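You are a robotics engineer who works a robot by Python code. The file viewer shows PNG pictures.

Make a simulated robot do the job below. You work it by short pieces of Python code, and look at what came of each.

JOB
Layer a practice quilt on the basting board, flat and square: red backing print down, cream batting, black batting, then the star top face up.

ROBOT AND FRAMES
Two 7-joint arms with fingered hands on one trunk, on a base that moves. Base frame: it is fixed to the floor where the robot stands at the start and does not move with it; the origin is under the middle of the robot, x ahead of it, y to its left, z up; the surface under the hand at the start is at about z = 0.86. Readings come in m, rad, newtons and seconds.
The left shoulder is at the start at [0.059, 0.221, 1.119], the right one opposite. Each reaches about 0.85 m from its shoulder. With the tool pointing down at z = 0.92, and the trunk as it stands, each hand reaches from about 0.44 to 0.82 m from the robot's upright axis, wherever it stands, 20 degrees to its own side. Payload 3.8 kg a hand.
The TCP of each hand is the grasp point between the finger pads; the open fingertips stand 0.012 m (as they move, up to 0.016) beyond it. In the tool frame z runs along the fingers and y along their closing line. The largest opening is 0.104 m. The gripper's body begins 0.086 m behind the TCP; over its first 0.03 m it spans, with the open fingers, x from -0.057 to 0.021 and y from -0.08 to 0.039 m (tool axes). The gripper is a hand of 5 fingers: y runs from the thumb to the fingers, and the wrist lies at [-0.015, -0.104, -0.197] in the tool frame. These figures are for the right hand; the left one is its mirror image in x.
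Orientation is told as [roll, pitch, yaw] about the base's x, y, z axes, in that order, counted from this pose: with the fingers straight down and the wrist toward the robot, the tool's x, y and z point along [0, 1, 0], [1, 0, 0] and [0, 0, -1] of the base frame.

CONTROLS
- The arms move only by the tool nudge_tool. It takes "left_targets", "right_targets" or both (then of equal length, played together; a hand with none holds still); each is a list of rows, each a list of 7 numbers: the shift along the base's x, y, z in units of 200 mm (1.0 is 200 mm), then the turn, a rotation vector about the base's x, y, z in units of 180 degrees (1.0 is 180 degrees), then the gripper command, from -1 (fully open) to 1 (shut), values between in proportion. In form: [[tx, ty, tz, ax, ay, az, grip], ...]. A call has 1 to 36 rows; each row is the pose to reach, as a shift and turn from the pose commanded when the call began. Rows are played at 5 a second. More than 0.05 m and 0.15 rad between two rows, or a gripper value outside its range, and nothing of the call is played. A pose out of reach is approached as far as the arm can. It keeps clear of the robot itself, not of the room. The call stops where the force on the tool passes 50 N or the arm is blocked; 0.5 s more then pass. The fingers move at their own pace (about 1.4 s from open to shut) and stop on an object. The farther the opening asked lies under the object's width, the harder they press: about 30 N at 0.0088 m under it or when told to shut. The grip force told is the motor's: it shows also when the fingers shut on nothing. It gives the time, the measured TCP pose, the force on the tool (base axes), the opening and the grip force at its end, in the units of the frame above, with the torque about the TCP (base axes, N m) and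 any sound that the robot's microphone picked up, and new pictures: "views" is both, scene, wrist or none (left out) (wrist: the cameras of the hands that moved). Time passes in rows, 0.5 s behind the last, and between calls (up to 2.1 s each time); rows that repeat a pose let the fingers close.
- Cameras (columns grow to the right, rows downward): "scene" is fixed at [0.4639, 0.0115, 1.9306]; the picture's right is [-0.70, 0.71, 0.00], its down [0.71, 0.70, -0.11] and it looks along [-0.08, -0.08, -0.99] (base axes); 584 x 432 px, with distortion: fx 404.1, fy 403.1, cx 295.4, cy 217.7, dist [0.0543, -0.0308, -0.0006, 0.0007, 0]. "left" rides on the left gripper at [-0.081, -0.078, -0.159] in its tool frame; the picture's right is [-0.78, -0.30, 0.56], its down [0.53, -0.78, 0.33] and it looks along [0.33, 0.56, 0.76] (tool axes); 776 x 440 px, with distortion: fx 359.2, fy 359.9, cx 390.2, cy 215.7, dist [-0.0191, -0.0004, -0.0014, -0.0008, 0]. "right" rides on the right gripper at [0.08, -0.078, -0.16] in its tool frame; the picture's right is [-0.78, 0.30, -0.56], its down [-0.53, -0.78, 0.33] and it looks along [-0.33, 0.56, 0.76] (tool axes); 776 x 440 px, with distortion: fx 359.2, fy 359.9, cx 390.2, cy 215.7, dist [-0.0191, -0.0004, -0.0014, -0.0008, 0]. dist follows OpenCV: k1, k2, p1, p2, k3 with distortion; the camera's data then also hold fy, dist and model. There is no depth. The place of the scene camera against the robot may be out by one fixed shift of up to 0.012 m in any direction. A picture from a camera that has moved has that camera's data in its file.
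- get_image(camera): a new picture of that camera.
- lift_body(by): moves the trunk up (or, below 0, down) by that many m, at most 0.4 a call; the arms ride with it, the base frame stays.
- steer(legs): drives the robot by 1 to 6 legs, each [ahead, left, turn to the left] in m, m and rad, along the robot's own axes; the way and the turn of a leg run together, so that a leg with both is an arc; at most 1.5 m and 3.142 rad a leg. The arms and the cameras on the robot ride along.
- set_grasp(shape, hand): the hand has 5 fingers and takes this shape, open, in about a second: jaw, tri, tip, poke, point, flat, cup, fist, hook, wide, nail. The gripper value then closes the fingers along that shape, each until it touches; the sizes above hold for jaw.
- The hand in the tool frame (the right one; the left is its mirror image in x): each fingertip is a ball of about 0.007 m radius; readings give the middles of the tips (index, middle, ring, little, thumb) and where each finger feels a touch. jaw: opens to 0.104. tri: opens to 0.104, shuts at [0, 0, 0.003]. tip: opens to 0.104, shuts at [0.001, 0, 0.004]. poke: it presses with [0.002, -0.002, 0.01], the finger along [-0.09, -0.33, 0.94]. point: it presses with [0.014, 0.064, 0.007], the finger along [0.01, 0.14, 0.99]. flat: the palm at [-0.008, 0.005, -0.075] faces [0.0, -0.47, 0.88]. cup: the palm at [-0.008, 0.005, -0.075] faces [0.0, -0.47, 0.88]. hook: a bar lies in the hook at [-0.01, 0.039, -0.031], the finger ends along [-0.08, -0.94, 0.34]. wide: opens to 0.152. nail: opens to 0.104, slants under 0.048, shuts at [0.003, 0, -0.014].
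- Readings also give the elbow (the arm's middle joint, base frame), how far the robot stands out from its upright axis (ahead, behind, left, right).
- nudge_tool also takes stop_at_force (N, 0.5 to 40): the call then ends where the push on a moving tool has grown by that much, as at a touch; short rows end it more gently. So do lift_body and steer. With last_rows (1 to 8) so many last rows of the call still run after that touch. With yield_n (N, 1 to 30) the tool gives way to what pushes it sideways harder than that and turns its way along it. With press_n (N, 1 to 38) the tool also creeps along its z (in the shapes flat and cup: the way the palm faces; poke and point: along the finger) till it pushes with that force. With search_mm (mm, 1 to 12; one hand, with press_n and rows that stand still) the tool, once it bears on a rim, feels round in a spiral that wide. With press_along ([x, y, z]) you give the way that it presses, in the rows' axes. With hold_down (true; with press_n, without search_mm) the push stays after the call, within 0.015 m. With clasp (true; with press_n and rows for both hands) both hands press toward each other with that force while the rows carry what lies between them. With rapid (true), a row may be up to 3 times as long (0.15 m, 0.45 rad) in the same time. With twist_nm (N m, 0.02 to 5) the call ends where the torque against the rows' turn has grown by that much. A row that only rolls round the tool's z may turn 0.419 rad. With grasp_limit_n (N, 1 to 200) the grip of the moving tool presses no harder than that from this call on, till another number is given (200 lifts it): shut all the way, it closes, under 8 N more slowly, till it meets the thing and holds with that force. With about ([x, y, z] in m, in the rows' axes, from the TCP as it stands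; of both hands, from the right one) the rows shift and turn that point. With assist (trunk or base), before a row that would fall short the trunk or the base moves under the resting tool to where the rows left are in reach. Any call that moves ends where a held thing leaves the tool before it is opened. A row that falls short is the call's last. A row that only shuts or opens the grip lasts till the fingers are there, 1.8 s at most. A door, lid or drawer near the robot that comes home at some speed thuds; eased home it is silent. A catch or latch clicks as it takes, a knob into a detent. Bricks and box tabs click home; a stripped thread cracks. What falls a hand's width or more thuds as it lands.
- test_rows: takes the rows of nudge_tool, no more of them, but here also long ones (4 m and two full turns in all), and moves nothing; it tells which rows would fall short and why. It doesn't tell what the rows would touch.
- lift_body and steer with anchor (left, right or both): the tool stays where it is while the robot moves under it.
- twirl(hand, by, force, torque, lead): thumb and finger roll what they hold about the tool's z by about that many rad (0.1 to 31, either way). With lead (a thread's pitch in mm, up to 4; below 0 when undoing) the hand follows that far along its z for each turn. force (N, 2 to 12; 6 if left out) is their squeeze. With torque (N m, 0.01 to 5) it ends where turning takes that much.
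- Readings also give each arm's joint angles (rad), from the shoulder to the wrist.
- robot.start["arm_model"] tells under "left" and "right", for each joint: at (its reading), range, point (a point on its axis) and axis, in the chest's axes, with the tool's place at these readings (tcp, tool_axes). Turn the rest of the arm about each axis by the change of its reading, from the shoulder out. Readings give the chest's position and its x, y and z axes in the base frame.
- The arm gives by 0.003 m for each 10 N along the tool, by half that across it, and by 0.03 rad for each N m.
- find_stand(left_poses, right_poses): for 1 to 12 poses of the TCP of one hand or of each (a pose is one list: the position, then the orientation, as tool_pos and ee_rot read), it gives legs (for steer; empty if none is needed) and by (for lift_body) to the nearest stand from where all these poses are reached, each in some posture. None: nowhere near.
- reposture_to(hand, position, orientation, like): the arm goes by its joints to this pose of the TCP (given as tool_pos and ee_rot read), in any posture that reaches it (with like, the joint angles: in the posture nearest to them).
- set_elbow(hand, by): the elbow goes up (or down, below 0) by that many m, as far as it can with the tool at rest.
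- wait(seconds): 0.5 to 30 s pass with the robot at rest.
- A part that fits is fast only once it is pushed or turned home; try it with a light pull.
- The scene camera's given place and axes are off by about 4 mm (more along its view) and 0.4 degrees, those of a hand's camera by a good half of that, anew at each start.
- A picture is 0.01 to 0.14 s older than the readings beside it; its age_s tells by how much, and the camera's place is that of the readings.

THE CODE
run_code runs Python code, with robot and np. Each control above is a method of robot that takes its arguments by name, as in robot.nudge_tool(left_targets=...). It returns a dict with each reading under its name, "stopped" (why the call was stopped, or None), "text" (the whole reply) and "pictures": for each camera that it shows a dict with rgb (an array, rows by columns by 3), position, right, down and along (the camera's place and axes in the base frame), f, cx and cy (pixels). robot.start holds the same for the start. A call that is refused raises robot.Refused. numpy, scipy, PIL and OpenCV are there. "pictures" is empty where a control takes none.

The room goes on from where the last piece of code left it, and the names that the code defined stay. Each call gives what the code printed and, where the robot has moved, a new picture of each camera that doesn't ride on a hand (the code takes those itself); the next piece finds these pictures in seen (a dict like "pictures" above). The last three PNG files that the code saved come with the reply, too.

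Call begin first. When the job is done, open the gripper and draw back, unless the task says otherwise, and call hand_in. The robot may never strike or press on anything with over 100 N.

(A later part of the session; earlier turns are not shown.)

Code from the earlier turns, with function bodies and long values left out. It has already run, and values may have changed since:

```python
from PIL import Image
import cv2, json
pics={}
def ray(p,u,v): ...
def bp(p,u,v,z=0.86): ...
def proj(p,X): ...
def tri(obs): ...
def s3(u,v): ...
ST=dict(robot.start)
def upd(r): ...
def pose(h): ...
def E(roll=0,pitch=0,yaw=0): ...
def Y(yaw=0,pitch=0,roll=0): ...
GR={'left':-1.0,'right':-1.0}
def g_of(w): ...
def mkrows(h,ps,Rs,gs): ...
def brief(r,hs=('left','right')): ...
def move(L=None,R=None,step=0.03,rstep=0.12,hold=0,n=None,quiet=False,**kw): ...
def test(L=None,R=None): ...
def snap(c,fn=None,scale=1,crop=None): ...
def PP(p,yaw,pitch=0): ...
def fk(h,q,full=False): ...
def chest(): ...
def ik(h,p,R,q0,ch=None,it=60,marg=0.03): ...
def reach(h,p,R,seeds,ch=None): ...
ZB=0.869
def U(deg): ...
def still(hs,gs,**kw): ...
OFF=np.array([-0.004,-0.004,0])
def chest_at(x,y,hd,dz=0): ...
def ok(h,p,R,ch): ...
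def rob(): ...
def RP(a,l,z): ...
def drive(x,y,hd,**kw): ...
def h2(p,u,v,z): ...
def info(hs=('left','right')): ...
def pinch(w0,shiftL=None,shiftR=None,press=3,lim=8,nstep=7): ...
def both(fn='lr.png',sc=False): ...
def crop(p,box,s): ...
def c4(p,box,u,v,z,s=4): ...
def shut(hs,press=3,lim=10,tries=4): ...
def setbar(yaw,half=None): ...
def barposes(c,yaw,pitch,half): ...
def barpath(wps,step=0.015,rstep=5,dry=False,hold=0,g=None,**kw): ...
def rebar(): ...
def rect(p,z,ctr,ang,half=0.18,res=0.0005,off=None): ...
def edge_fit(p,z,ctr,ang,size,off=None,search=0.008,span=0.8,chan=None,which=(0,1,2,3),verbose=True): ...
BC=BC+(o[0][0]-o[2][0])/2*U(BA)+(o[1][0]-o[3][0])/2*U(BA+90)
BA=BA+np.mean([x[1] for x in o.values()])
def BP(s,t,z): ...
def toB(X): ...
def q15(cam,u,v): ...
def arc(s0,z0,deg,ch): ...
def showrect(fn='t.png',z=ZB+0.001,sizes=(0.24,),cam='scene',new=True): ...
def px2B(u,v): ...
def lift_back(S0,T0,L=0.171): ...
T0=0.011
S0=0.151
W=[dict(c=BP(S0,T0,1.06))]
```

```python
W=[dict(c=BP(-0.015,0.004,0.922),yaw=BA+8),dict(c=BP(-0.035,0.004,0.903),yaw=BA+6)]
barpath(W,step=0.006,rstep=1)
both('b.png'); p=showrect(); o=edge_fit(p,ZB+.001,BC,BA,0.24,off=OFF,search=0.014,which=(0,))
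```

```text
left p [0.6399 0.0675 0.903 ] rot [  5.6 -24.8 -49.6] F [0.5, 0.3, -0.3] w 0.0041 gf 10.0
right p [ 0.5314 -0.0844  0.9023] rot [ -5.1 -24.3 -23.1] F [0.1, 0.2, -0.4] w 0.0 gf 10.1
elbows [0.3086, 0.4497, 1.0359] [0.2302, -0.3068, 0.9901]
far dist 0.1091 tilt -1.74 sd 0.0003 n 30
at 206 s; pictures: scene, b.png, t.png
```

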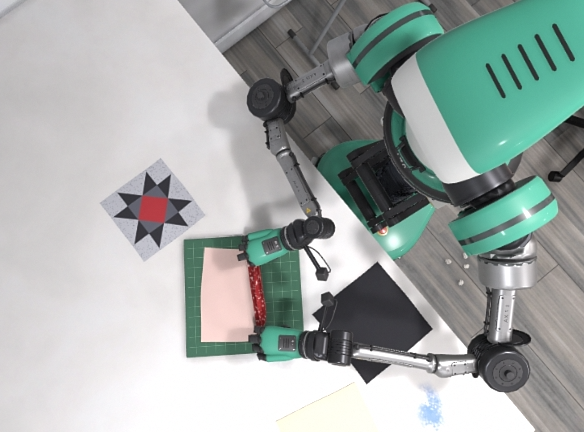

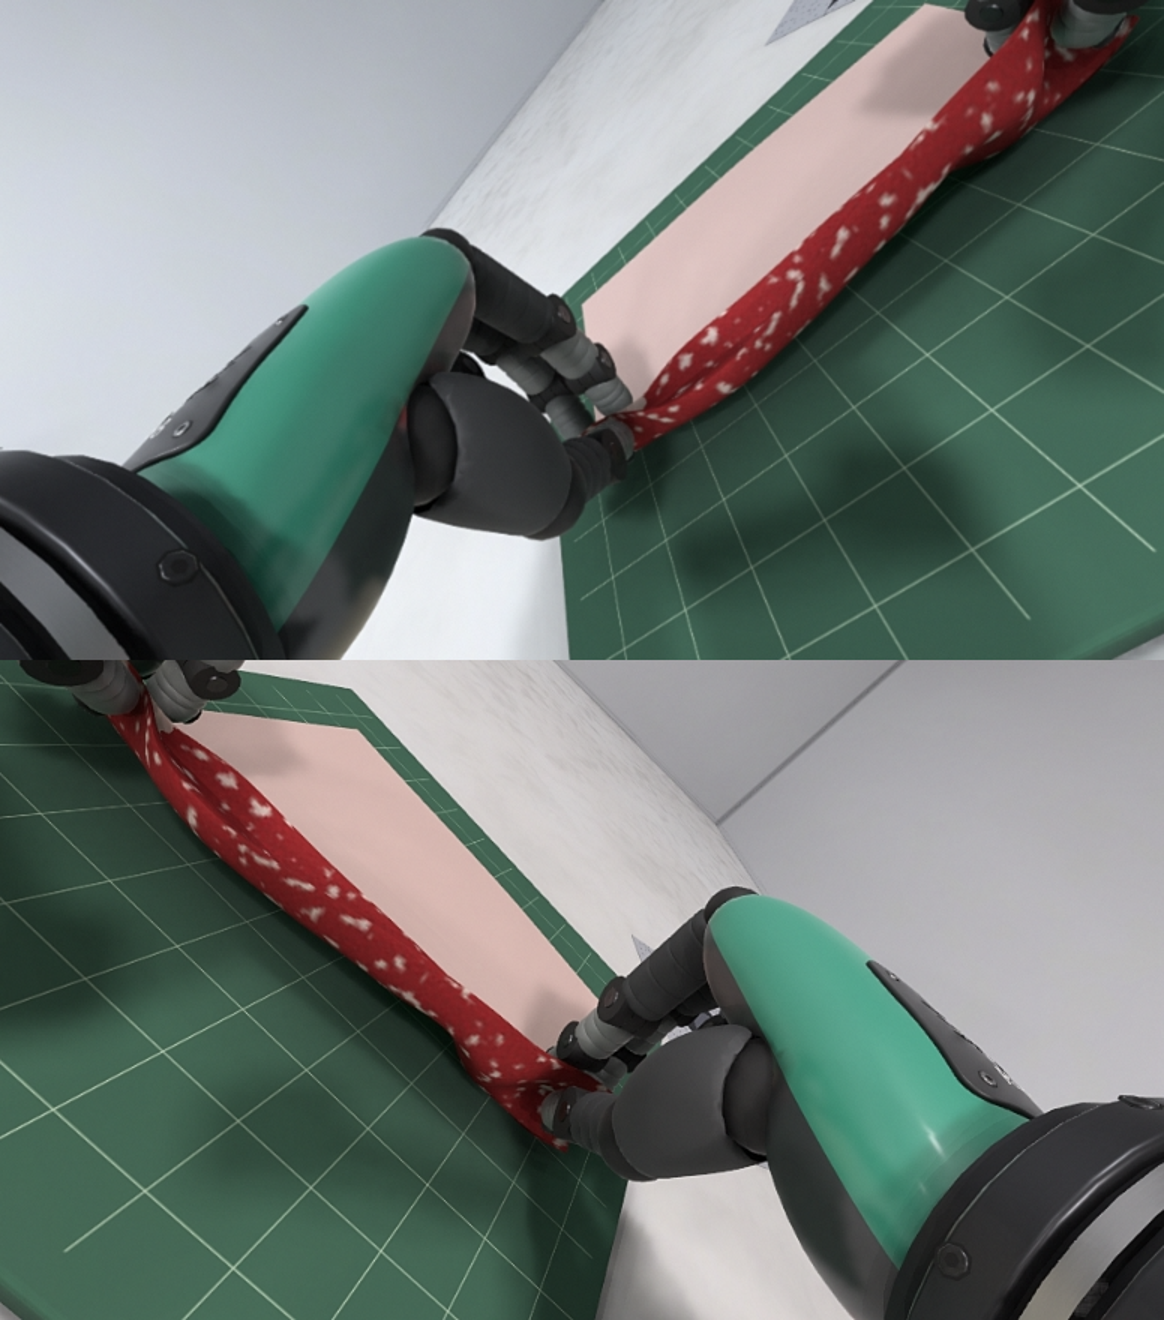

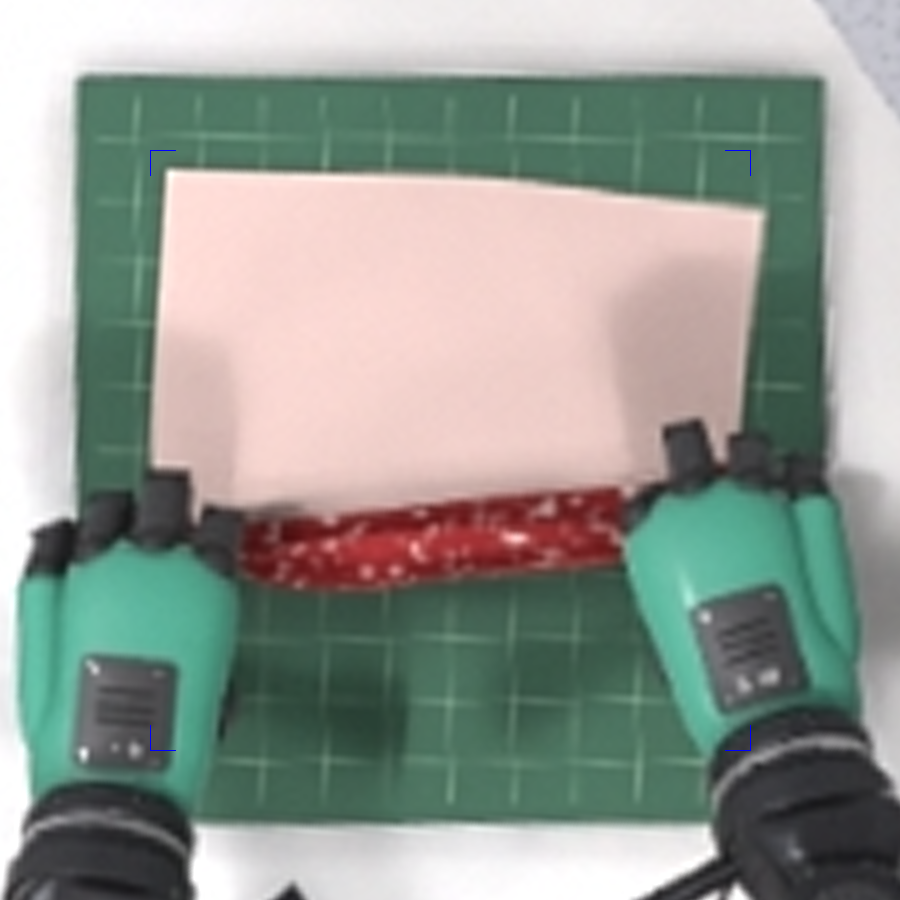

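```python
barpath([dict(c=BP(-0.01,0.004,0.925),yaw=BA+9),dict(c=BP(0.016,0.004,0.95),yaw=BA+11)],step=0.01)
lift_back(0.14,0.011)
T0=0.013; S0=0.149
barpath([dict(c=BP(S0,T0,1.085),yaw=BA+11)],step=0.006,rstep=1.5,hold=5)
W=[dict(c=BP(S0,T0,1.06))]
for dg,ch,dt in [(3,0.170,0),(12,0.163,-0.001),(25,0.156,-0.003),(35,0.154,-0.005),(45,0.153,-0.006),(60,0.154,-0.008)]:
    s,z=arc(S0,ZB,dg,ch); W.append(dict(c=BP(s,T0+dt,z)))
barpath(W,step=0.008)
showrect('a.png')
barpath([dict(c=BP(0.002,0.004,0.92)),dict(c=BP(-0.008,0.003,0.90))],step=0.006)
both('b.png'); p=showrect(); o=edge_fit(p,ZB+.001,BC,BA,0.24,off=OFF,search=0.014,which=(0,))
```

```text
left p [0.6714 0.0359 0.9496] rot [  5.9 -24.5 -44.8] F [-0.9, 0.6, -0.1] w 0.0041 gf 10.0
right p [ 0.5762 -0.1214  0.9514] rot [ -5.3 -24.6 -17.9] F [0.1, 0.7, 0.1] w 0.0 gf 9.9
elbows [0.341, 0.4091, 1.0354] [0.2284, -0.332, 1.0218]
left p [ 0.7687 -0.0388  1.0833] rot [  6.  -24.9 -44.7] F [-0.1, -0.2, -0.6] w 0.0041 gf 9.9
right p [ 0.671  -0.2006  1.0835] rot [ -5.5 -24.6 -18.1] F [-0.8, -0.2, -0.6] w 0.0 gf 9.5
elbows [0.4019, 0.2798, 1.0991] [0.2554, -0.3161, 1.0938]
left p [ 0.7775 -0.0441  1.0856] rot [  5.8 -24.5 -44.5] F [0.4, 0.2, 0.0] w 0.0041 gf 9.8
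right p [ 0.6825 -0.2059  1.0857] rot [ -5.  -24.2 -18.2] F [-0.7, -0.2, -0.1] w 0.0 gf 10.1
elbows [0.4049, 0.2659, 1.1088] [0.2575, -0.3103, 1.1002]
left p [0.6704 0.037  0.9458] rot [  5.7 -24.9 -44.5] F [1.2, -0.5, 0.0] w 0.0041 gf 10.2
right p [ 0.5754 -0.1228  0.9451] rot [ -5.4 -24.5 -18. ] F [0.0, -0.6, 0.6] w 0.0 gf 9.9
elbows [0.3378, 0.4131, 1.0347] [0.2299, -0.328, 1.0166]
left p [0.6541 0.0537 0.9002] rot [  6.1 -24.7 -44.6] F [0.0, -0.2, -0.4] w 0.0041 gf 10.1
right p [ 0.5588 -0.1061  0.9011] rot [ -5.4 -24.5 -18. ] F [0.2, 0.1, 0.2] w 0.0 gf 9.4
elbows [0.3175, 0.4325, 1.0245] [0.2213, -0.3268, 0.9986]
far dist 0.1274 tilt -0.62 sd 0.0014 n 41
at 223 s; pictures: scene, a.png, b.png, t.png
```

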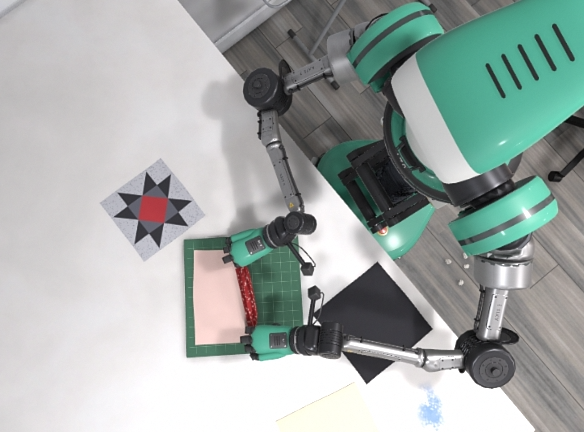

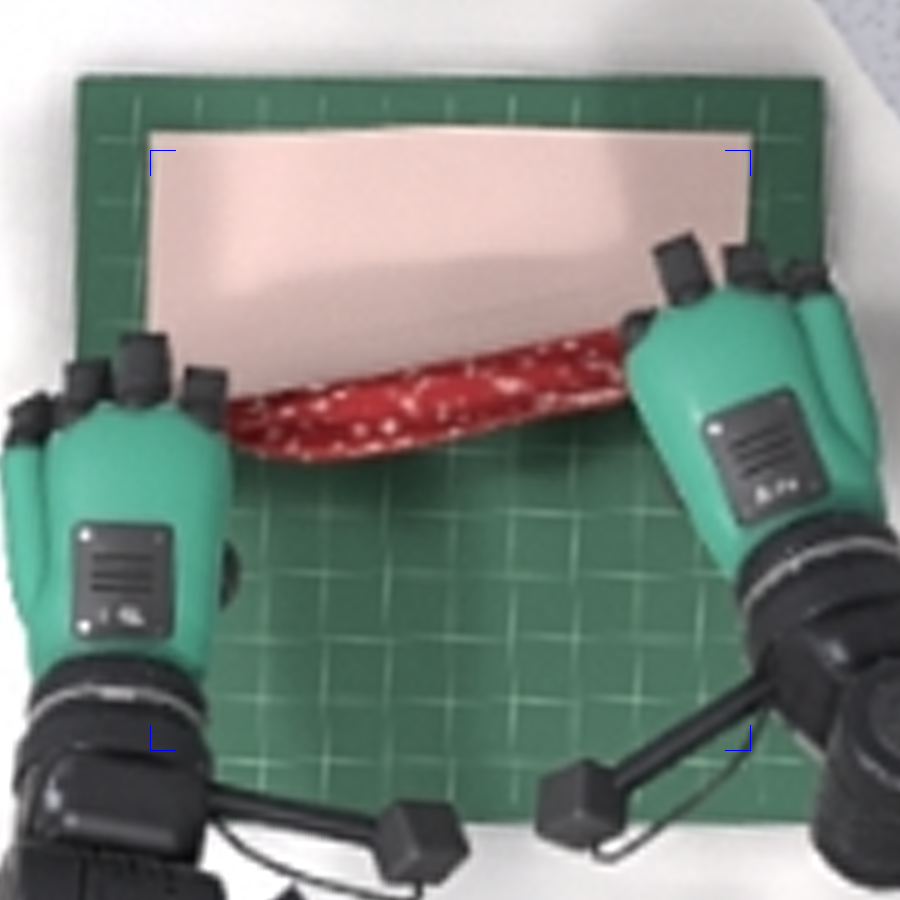

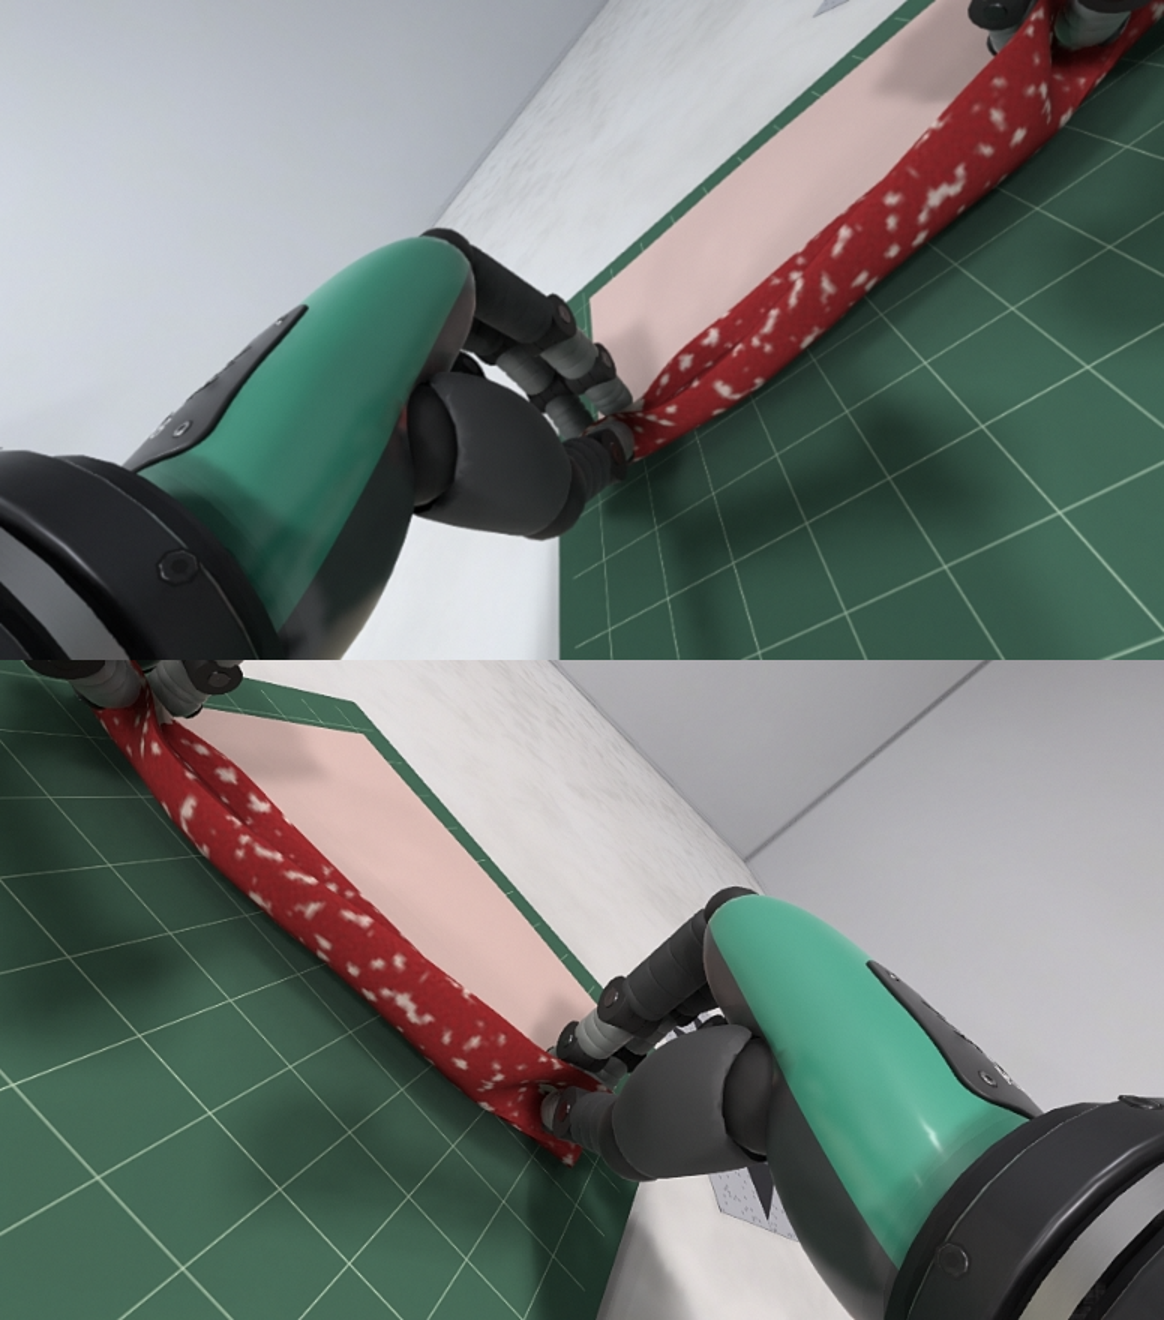

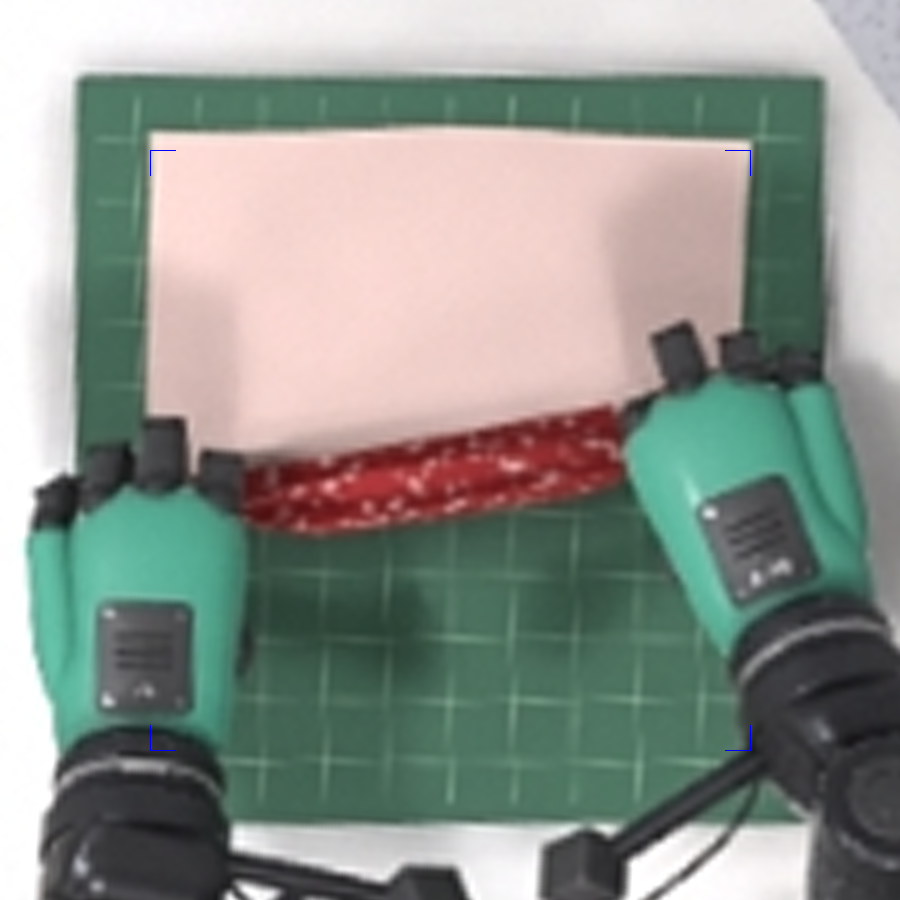

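```python
barpath([dict(c=BP(-0.011,0.002,0.902),yaw=BA+12,pitch=-38)],step=0.006,rstep=3)
p=showrect('a.png'); o=edge_fit(p,ZB+.001,BC,BA,0.24,off=OFF,search=0.014,which=(0,))
GR['left']=GR['right']=g_of(0.045)
barpath([dict(c=BP(-0.011,0.002,0.912))],step=0.002,hold=3)
both('b.png')
barpath([dict(c=BP(-0.035,0.002,0.96)),dict(c=BP(-0.10,0.002,0.99),pitch=-25)],step=0.008)
both('c.png'); p=showrect()
```

```text
left p [0.6484 0.0558 0.9026] rot [  9.7 -37.2 -45.8] F [-0.4, -0.3, 0.1] w 0.0041 gf 10.4
right p [ 0.5563 -0.1074  0.9014] rot [ -8.5 -37.1 -15.2] F [1.1, 0.3, 0.5] w 0.0 gf 10.3
elbows [0.2927, 0.4434, 1.0003] [0.2131, -0.3336, 0.99]
far dist 0.1279 tilt 0.27 sd 0.0010 n 41
left p [0.6498 0.0537 0.9111] rot [  9.7 -37.3 -45.3] F [-0.1, 0.2, 0.1] w 0.0434 gf 0.0
right p [ 0.5571 -0.1064  0.9116] rot [ -9.1 -36.8 -15.3] F [0.4, -0.1, -0.5] w 0.0448 gf 0.0
elbows [0.2929, 0.4451, 1.0021] [0.2147, -0.3343, 0.9947]
left p [0.5821 0.1139 0.9911] rot [  6.  -24.6 -44.3] F [-0.2, -0.1, -0.9] w 0.0434 gf 0.1
right p [ 0.489  -0.051   0.9914] rot [ -5.4 -24.8 -16.8] F [-0.2, 0.6, 0.3] w 0.0448 gf 0.2
elbows [0.2572, 0.4984, 1.0873] [0.2447, -0.2962, 1.0145]
at 230 s; pictures: scene, b.png, c.png, t.png
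```

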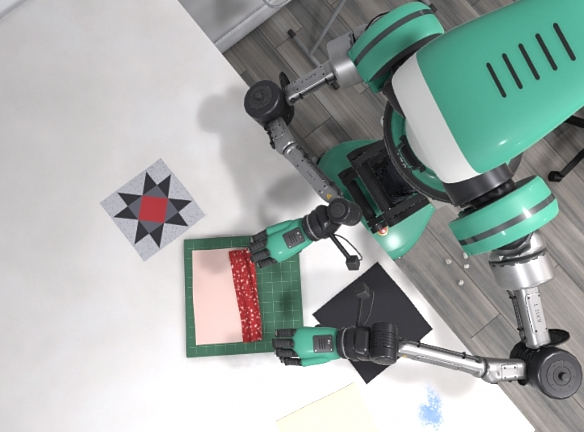

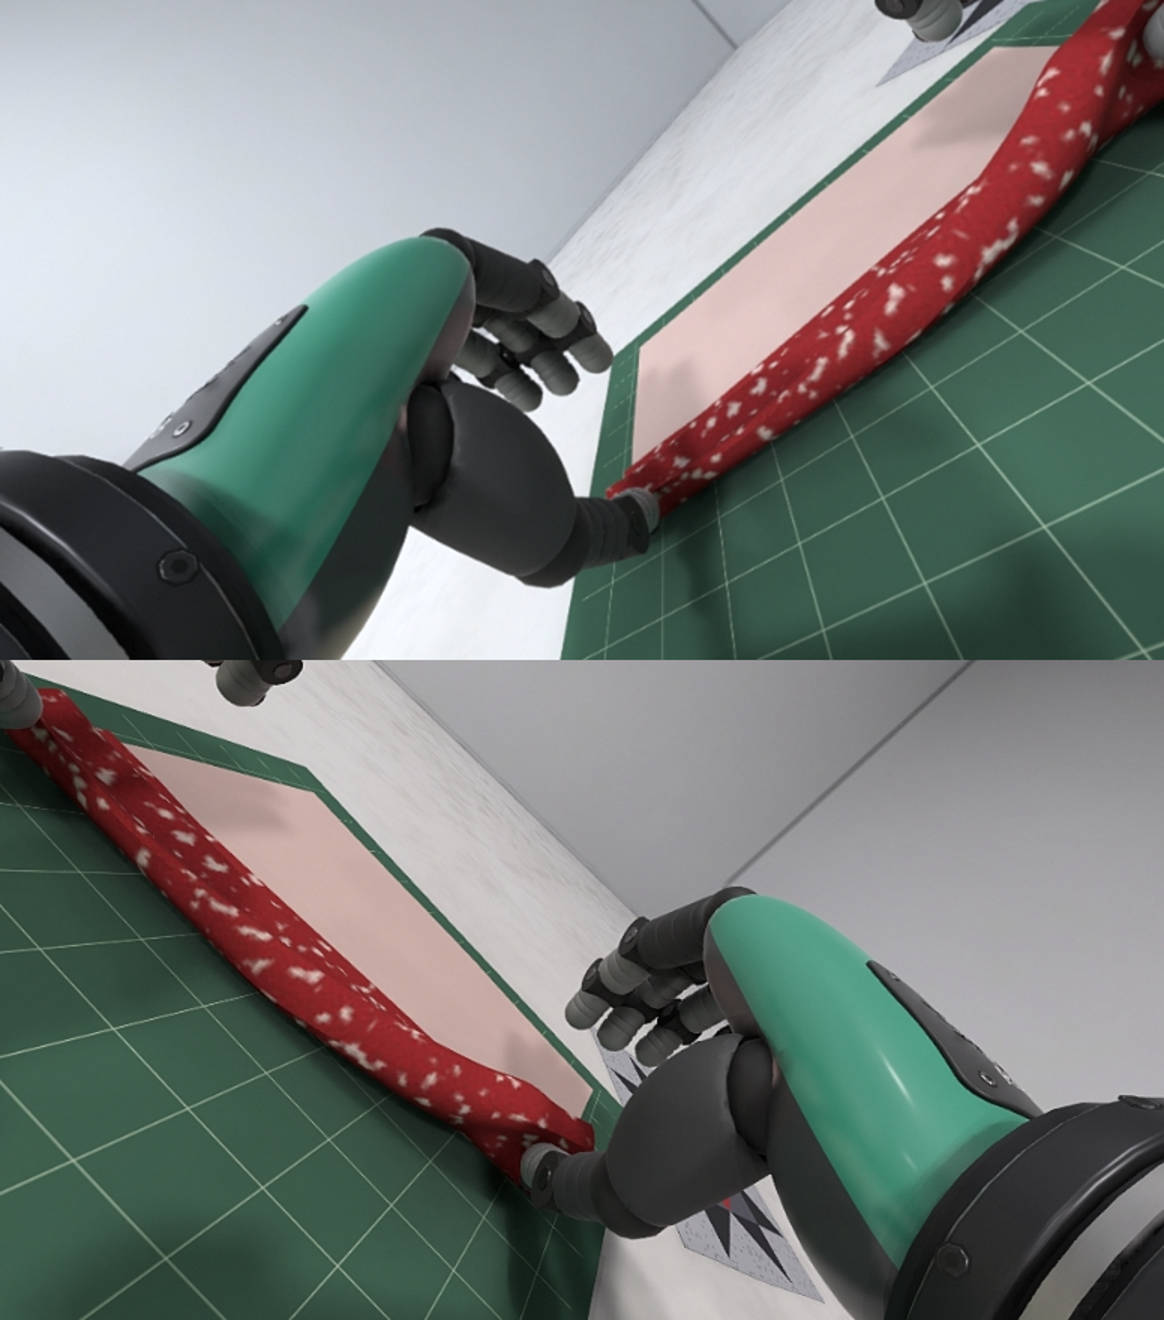

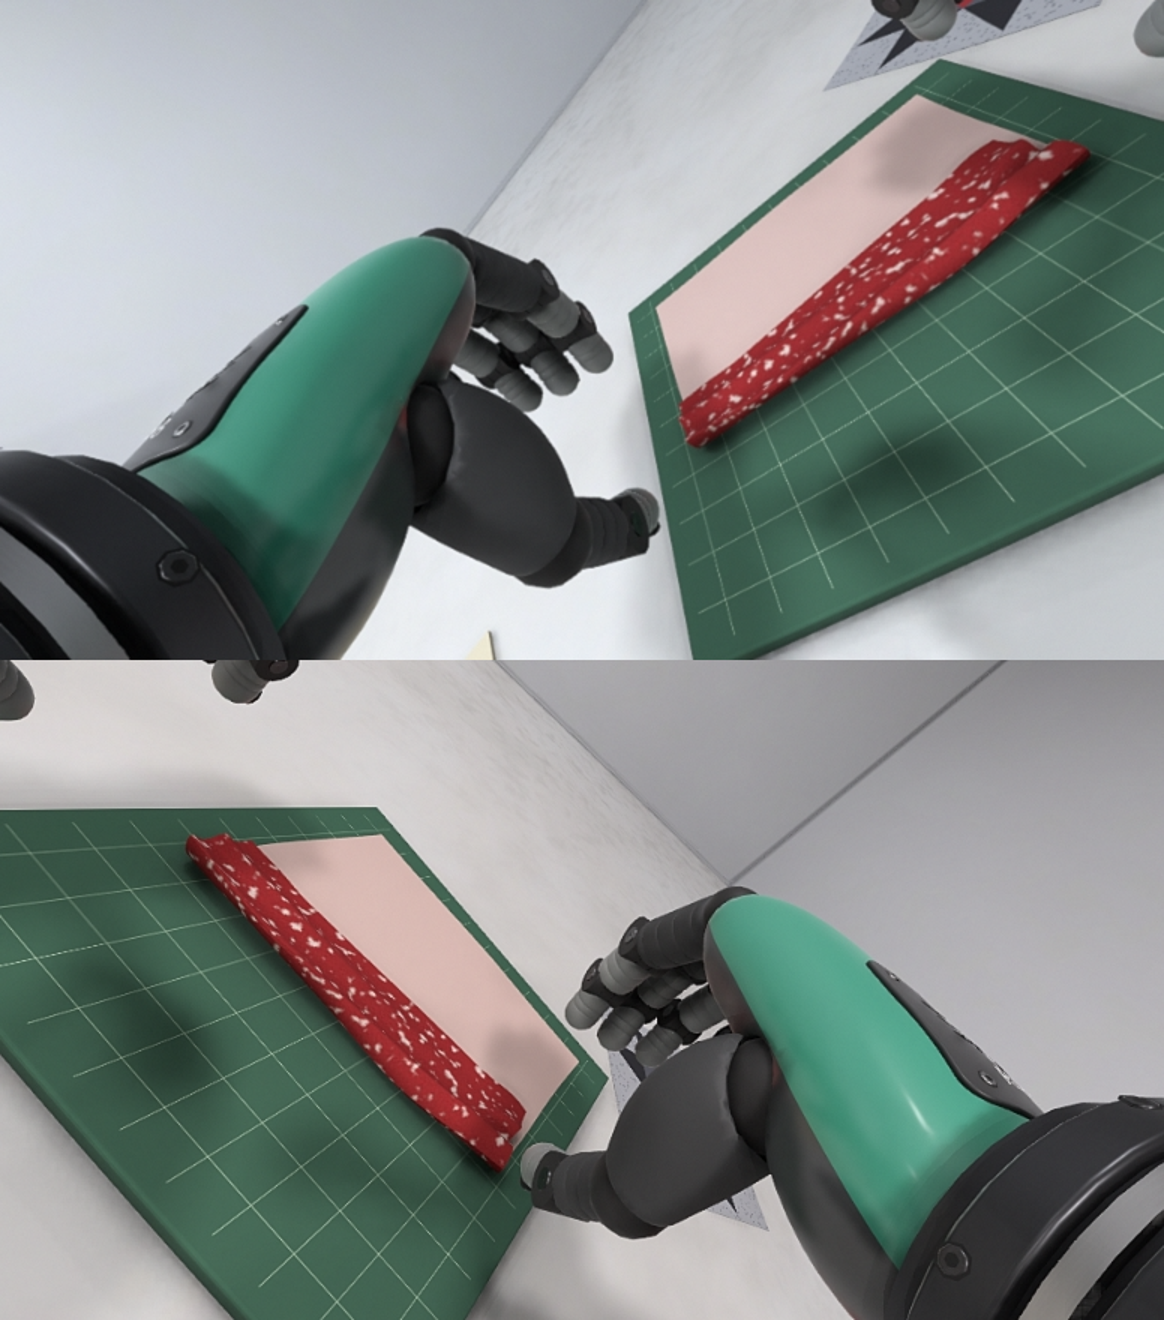

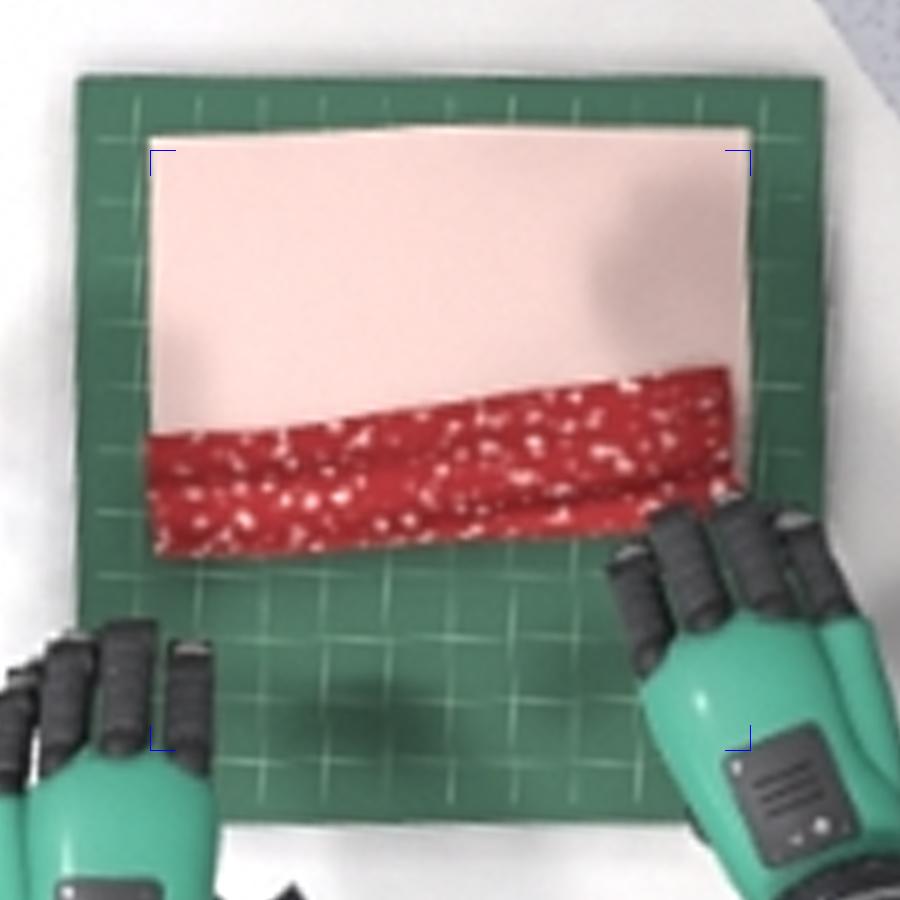

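```python
for nm,l,r_ in [('far R',(917,95),(578,1062)),('far L',(655,306),(381,835)),('hem R',(993,140),(524,1111)),('fold R',(1089,152),(500,1171)),('hem L',(681,403),(252,842)),('fold L',(692,446),(187,845))]:
    print(nm,toB(tri([q15('left',*l),q15('right',*r_)])))
tl=(BP(0.05,0.20,0.93),Y(BA-55,-30))
test(L=tl)
```

```text
far R [ 0.1159 -0.1141  0.8764]
far L [0.1228 0.121  0.8705]
hem R [ 0.0199 -0.1042  0.8828]
fold R [-0.0331 -0.1135  0.8878]
hem L [0.0008 0.1188 0.8746]
fold L [-0.0414  0.1163  0.8792]
left hand would fall short: row 1 (row 1: the arm is stretched; short by 0.047 m and 0.209 rad; no clear posture reaches the last pose from here; it does with the base 0.1 m ahead and 0.0 to the left and the trunk moved by -0.15; with assist the robot looks for a place from which the rows are in reach)
left fingertips at the last pose, as now bent (base frame): [[0.77, 0.054, 0.941], [0.787, 0.052, 0.941], [0.803, 0.052, 0.945], [0.82, 0.054, 0.956], [0.782, 0.105, 0.912]]
at 230 s; pictures: scene
```

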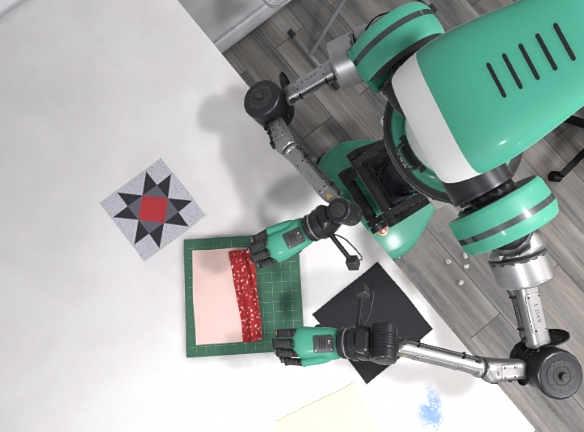

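```python
tr=(BP(0.045,-0.19,0.925),Y(BA+55,-25))
test(R=tr)
r=move(R=(BP(0.03,-0.2,0.99),Y(BA+55,-25)))
r=move(R=tr)
print(ST['right_elbow'])
snap('right','r.png',2)
```

```text
every row is in reach
right fingertips at the last pose, as now bent (base frame): [[0.542, -0.193, 0.933], [0.546, -0.209, 0.933], [0.548, -0.226, 0.937], [0.549, -0.242, 0.948], [0.489, -0.211, 0.908]]
right p [ 0.4976 -0.2013  0.9904] rot [  0.4 -25.1  13.2] F [-0.3, -0.4, 0.3] w 0.0449 gf 0.1
right p [ 0.5168 -0.2084  0.9254] rot [ -0.4 -24.7  13.5] F [-0.2, -0.4, 0.0] w 0.0449 gf 0.1
[0.0738, -0.4463, 1.0182]
at 233 s; pictures: scene, r.png
```

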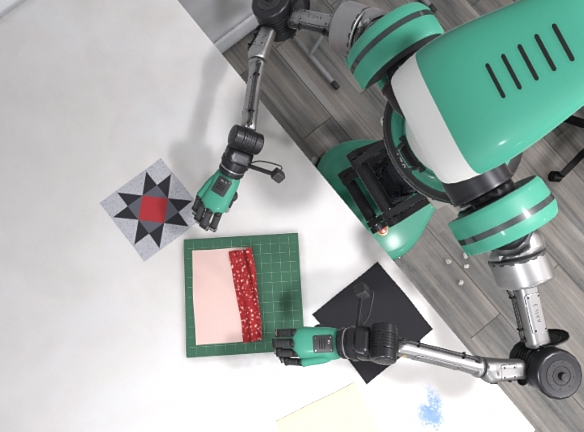

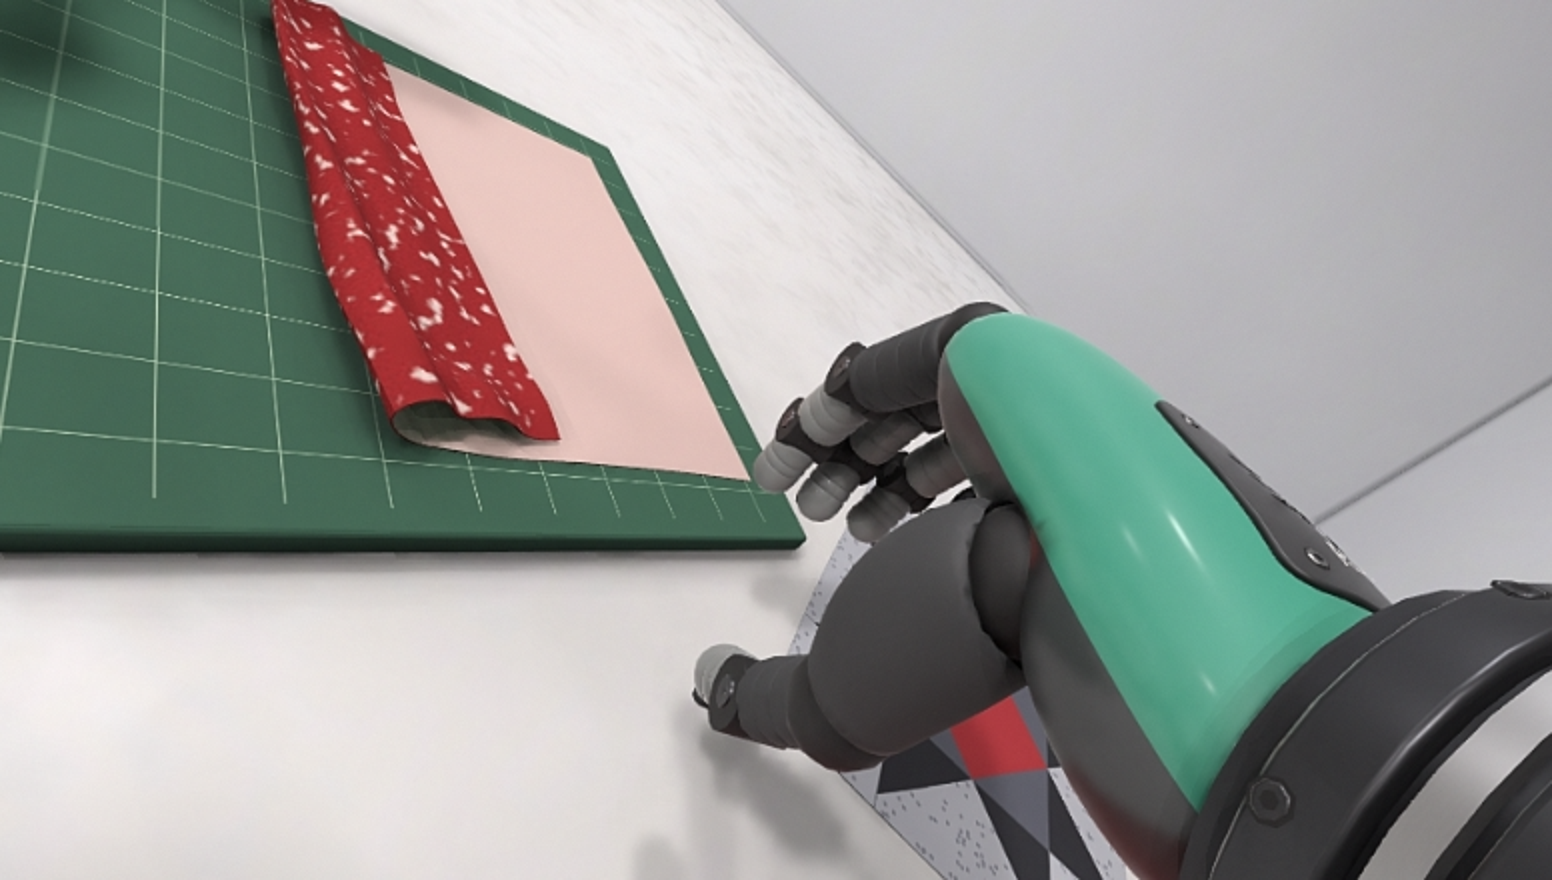

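```python
r=move(R=(BP(0.03,-0.17,0.98),Y(BA+40,-10),g_of(0.012)),L=(None,None,g_of(0.012)),hold=1)
RL=Y(BA)*Y(0,6)*Y(-25); RR=Y(BA)*Y(0,6)*Y(25)
pL=BP(-0.011,0.075,0); pR=BP(0.009,-0.075,0)
test(L=(pL+[0,0,0.885],RL),R=(pR+[0,0,0.885],RR))
r=move(L=(pL+[0,0,0.93],RL),R=(pR+[0,0,0.93],RR))
r=move(L=(pL+[0,0,0.887],RL),R=(pR+[0,0,0.887],RR),step=0.008)
both('a.png')
```

```text
left p [0.582  0.1136 0.9914] rot [  6.  -24.8 -44.2] F [-0.5, -0.1, -1.2] w 0.0134 gf 0.1
right p [ 0.5168 -0.1824  0.9764] rot [  0.1 -10.3  -1.9] F [0.3, -0.2, -1.1] w 0.0133 gf 4.2
every row is in reach
left fingertips at the last pose, as now bent (base frame): [[0.65, 0.015, 0.881], [0.666, 0.02, 0.88], [0.68, 0.027, 0.881], [0.697, 0.03, 0.893], [0.646, 0.038, 0.884]]
right fingertips at the last pose, as now bent (base frame): [[0.578, -0.093, 0.883], [0.575, -0.11, 0.882], [0.572, -0.127, 0.883], [0.571, -0.143, 0.895], [0.559, -0.093, 0.887]]
left p [0.6499 0.0277 0.9291] rot [ -2.7   5.7 -66.6] F [0.5, -0.2, -1.1] w 0.0133 gf 0.1
right p [ 0.5669 -0.0962  0.9319] rot [  2.5   5.5 -17.1] F [0.2, 0.6, -0.5] w 0.0114 gf 0.1
left p [0.6521 0.0272 0.8868] rot [ -2.5   5.3 -67. ] F [0.1, -0.3, 0.4] w 0.0133 gf 0.0
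right p [ 0.5653 -0.0976  0.8862] rot [  2.6   5.6 -16.6] F [0.9, 0.5, -0.4] w 0.0114 gf 0.1
at 238 s; pictures: scene, a.png
```

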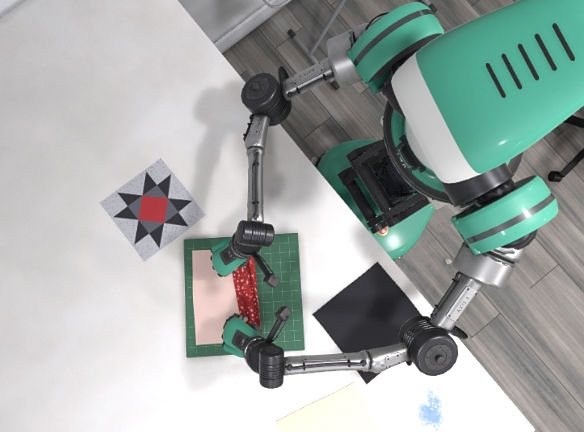

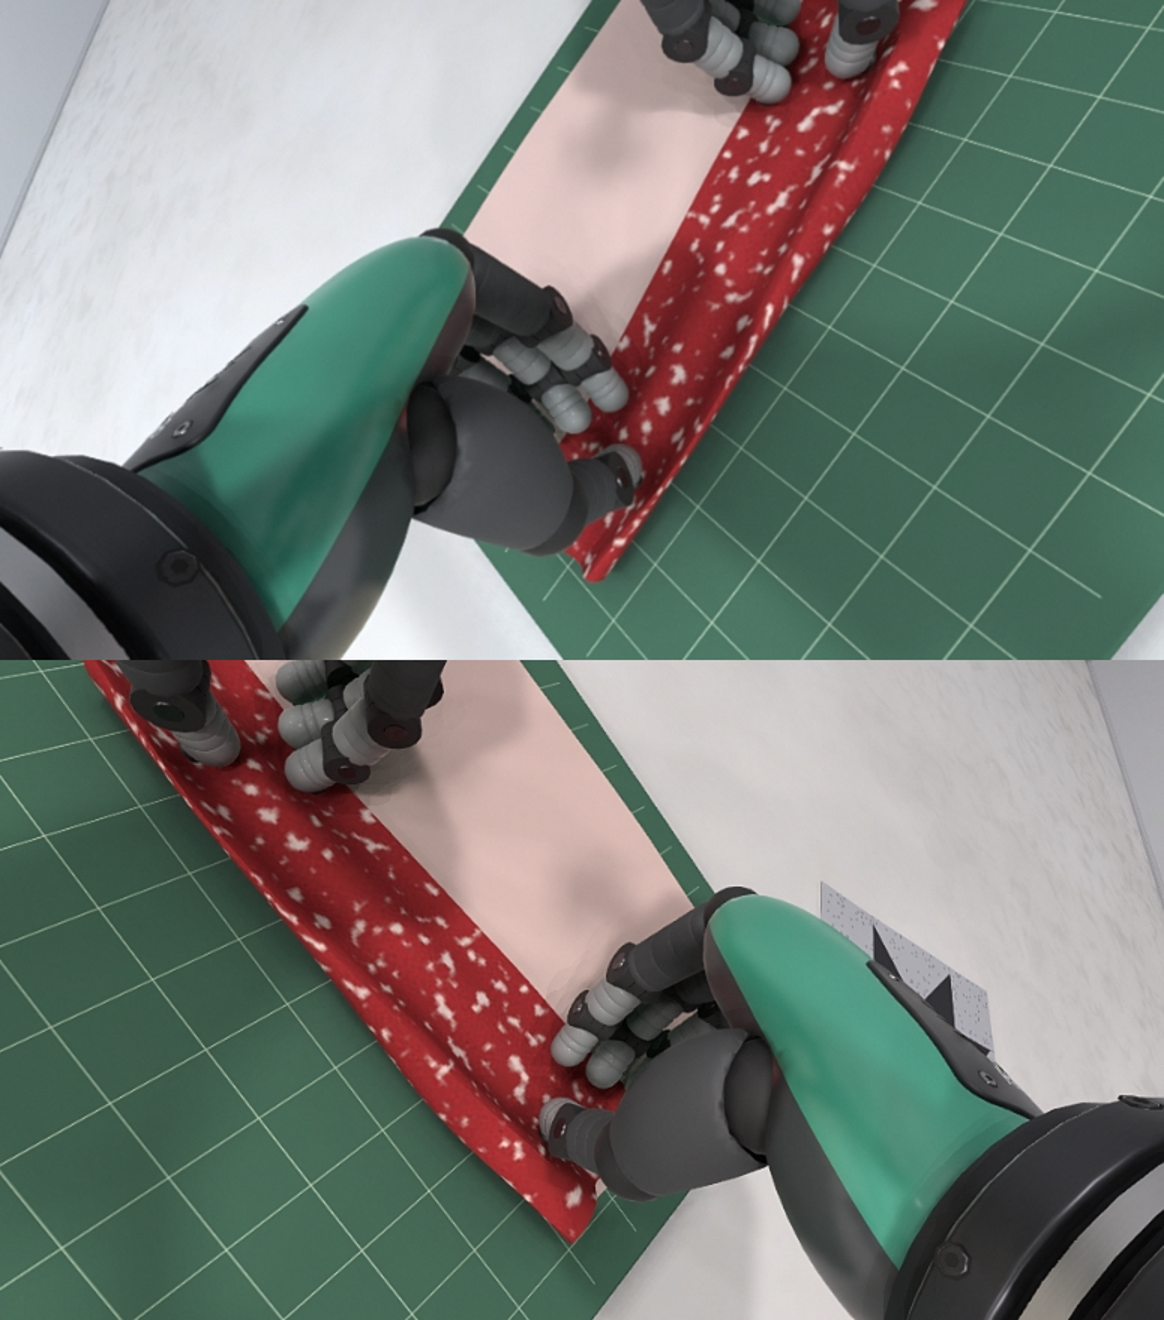

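```python
r=move(L=(pL+[0,0,0.884],RL),R=(pR+[0,0,0.884],RR),step=0.002)
r=move(L=(pL-0.02*U(BA)+[0,0,0.884],RL),R=(pR-0.022*U(BA)+[0,0,0.884],RR),step=0.003)
both('a.png'); p=showrect(); o=edge_fit(p,ZB+.001,BC,BA,0.24,off=OFF,search=0.014,which=(0,))
```

```text
left p [0.6514 0.0287 0.8857] rot [ -2.5   5.3 -67. ] F [-0.7, -0.2, 0.6] w 0.0133 gf 0.1
right p [ 0.5661 -0.0965  0.8849] rot [  2.6   5.5 -16.6] F [-0.1, -0.5, -0.2] w 0.0114 gf 0.1
left p [0.6363 0.0431 0.8839] rot [ -2.5   5.4 -67. ] F [1.3, -1.6, 3.2] w 0.0135 gf 0.0
right p [ 0.5507 -0.0826  0.8843] rot [  2.3   5.4 -16.5] F [0.2, 0.0, 0.5] w 0.0115 gf 0.1
far dist 0.1076 tilt 0.02 sd 0.0009 n 41
at 241 s; pictures: scene, a.png, t.png
```

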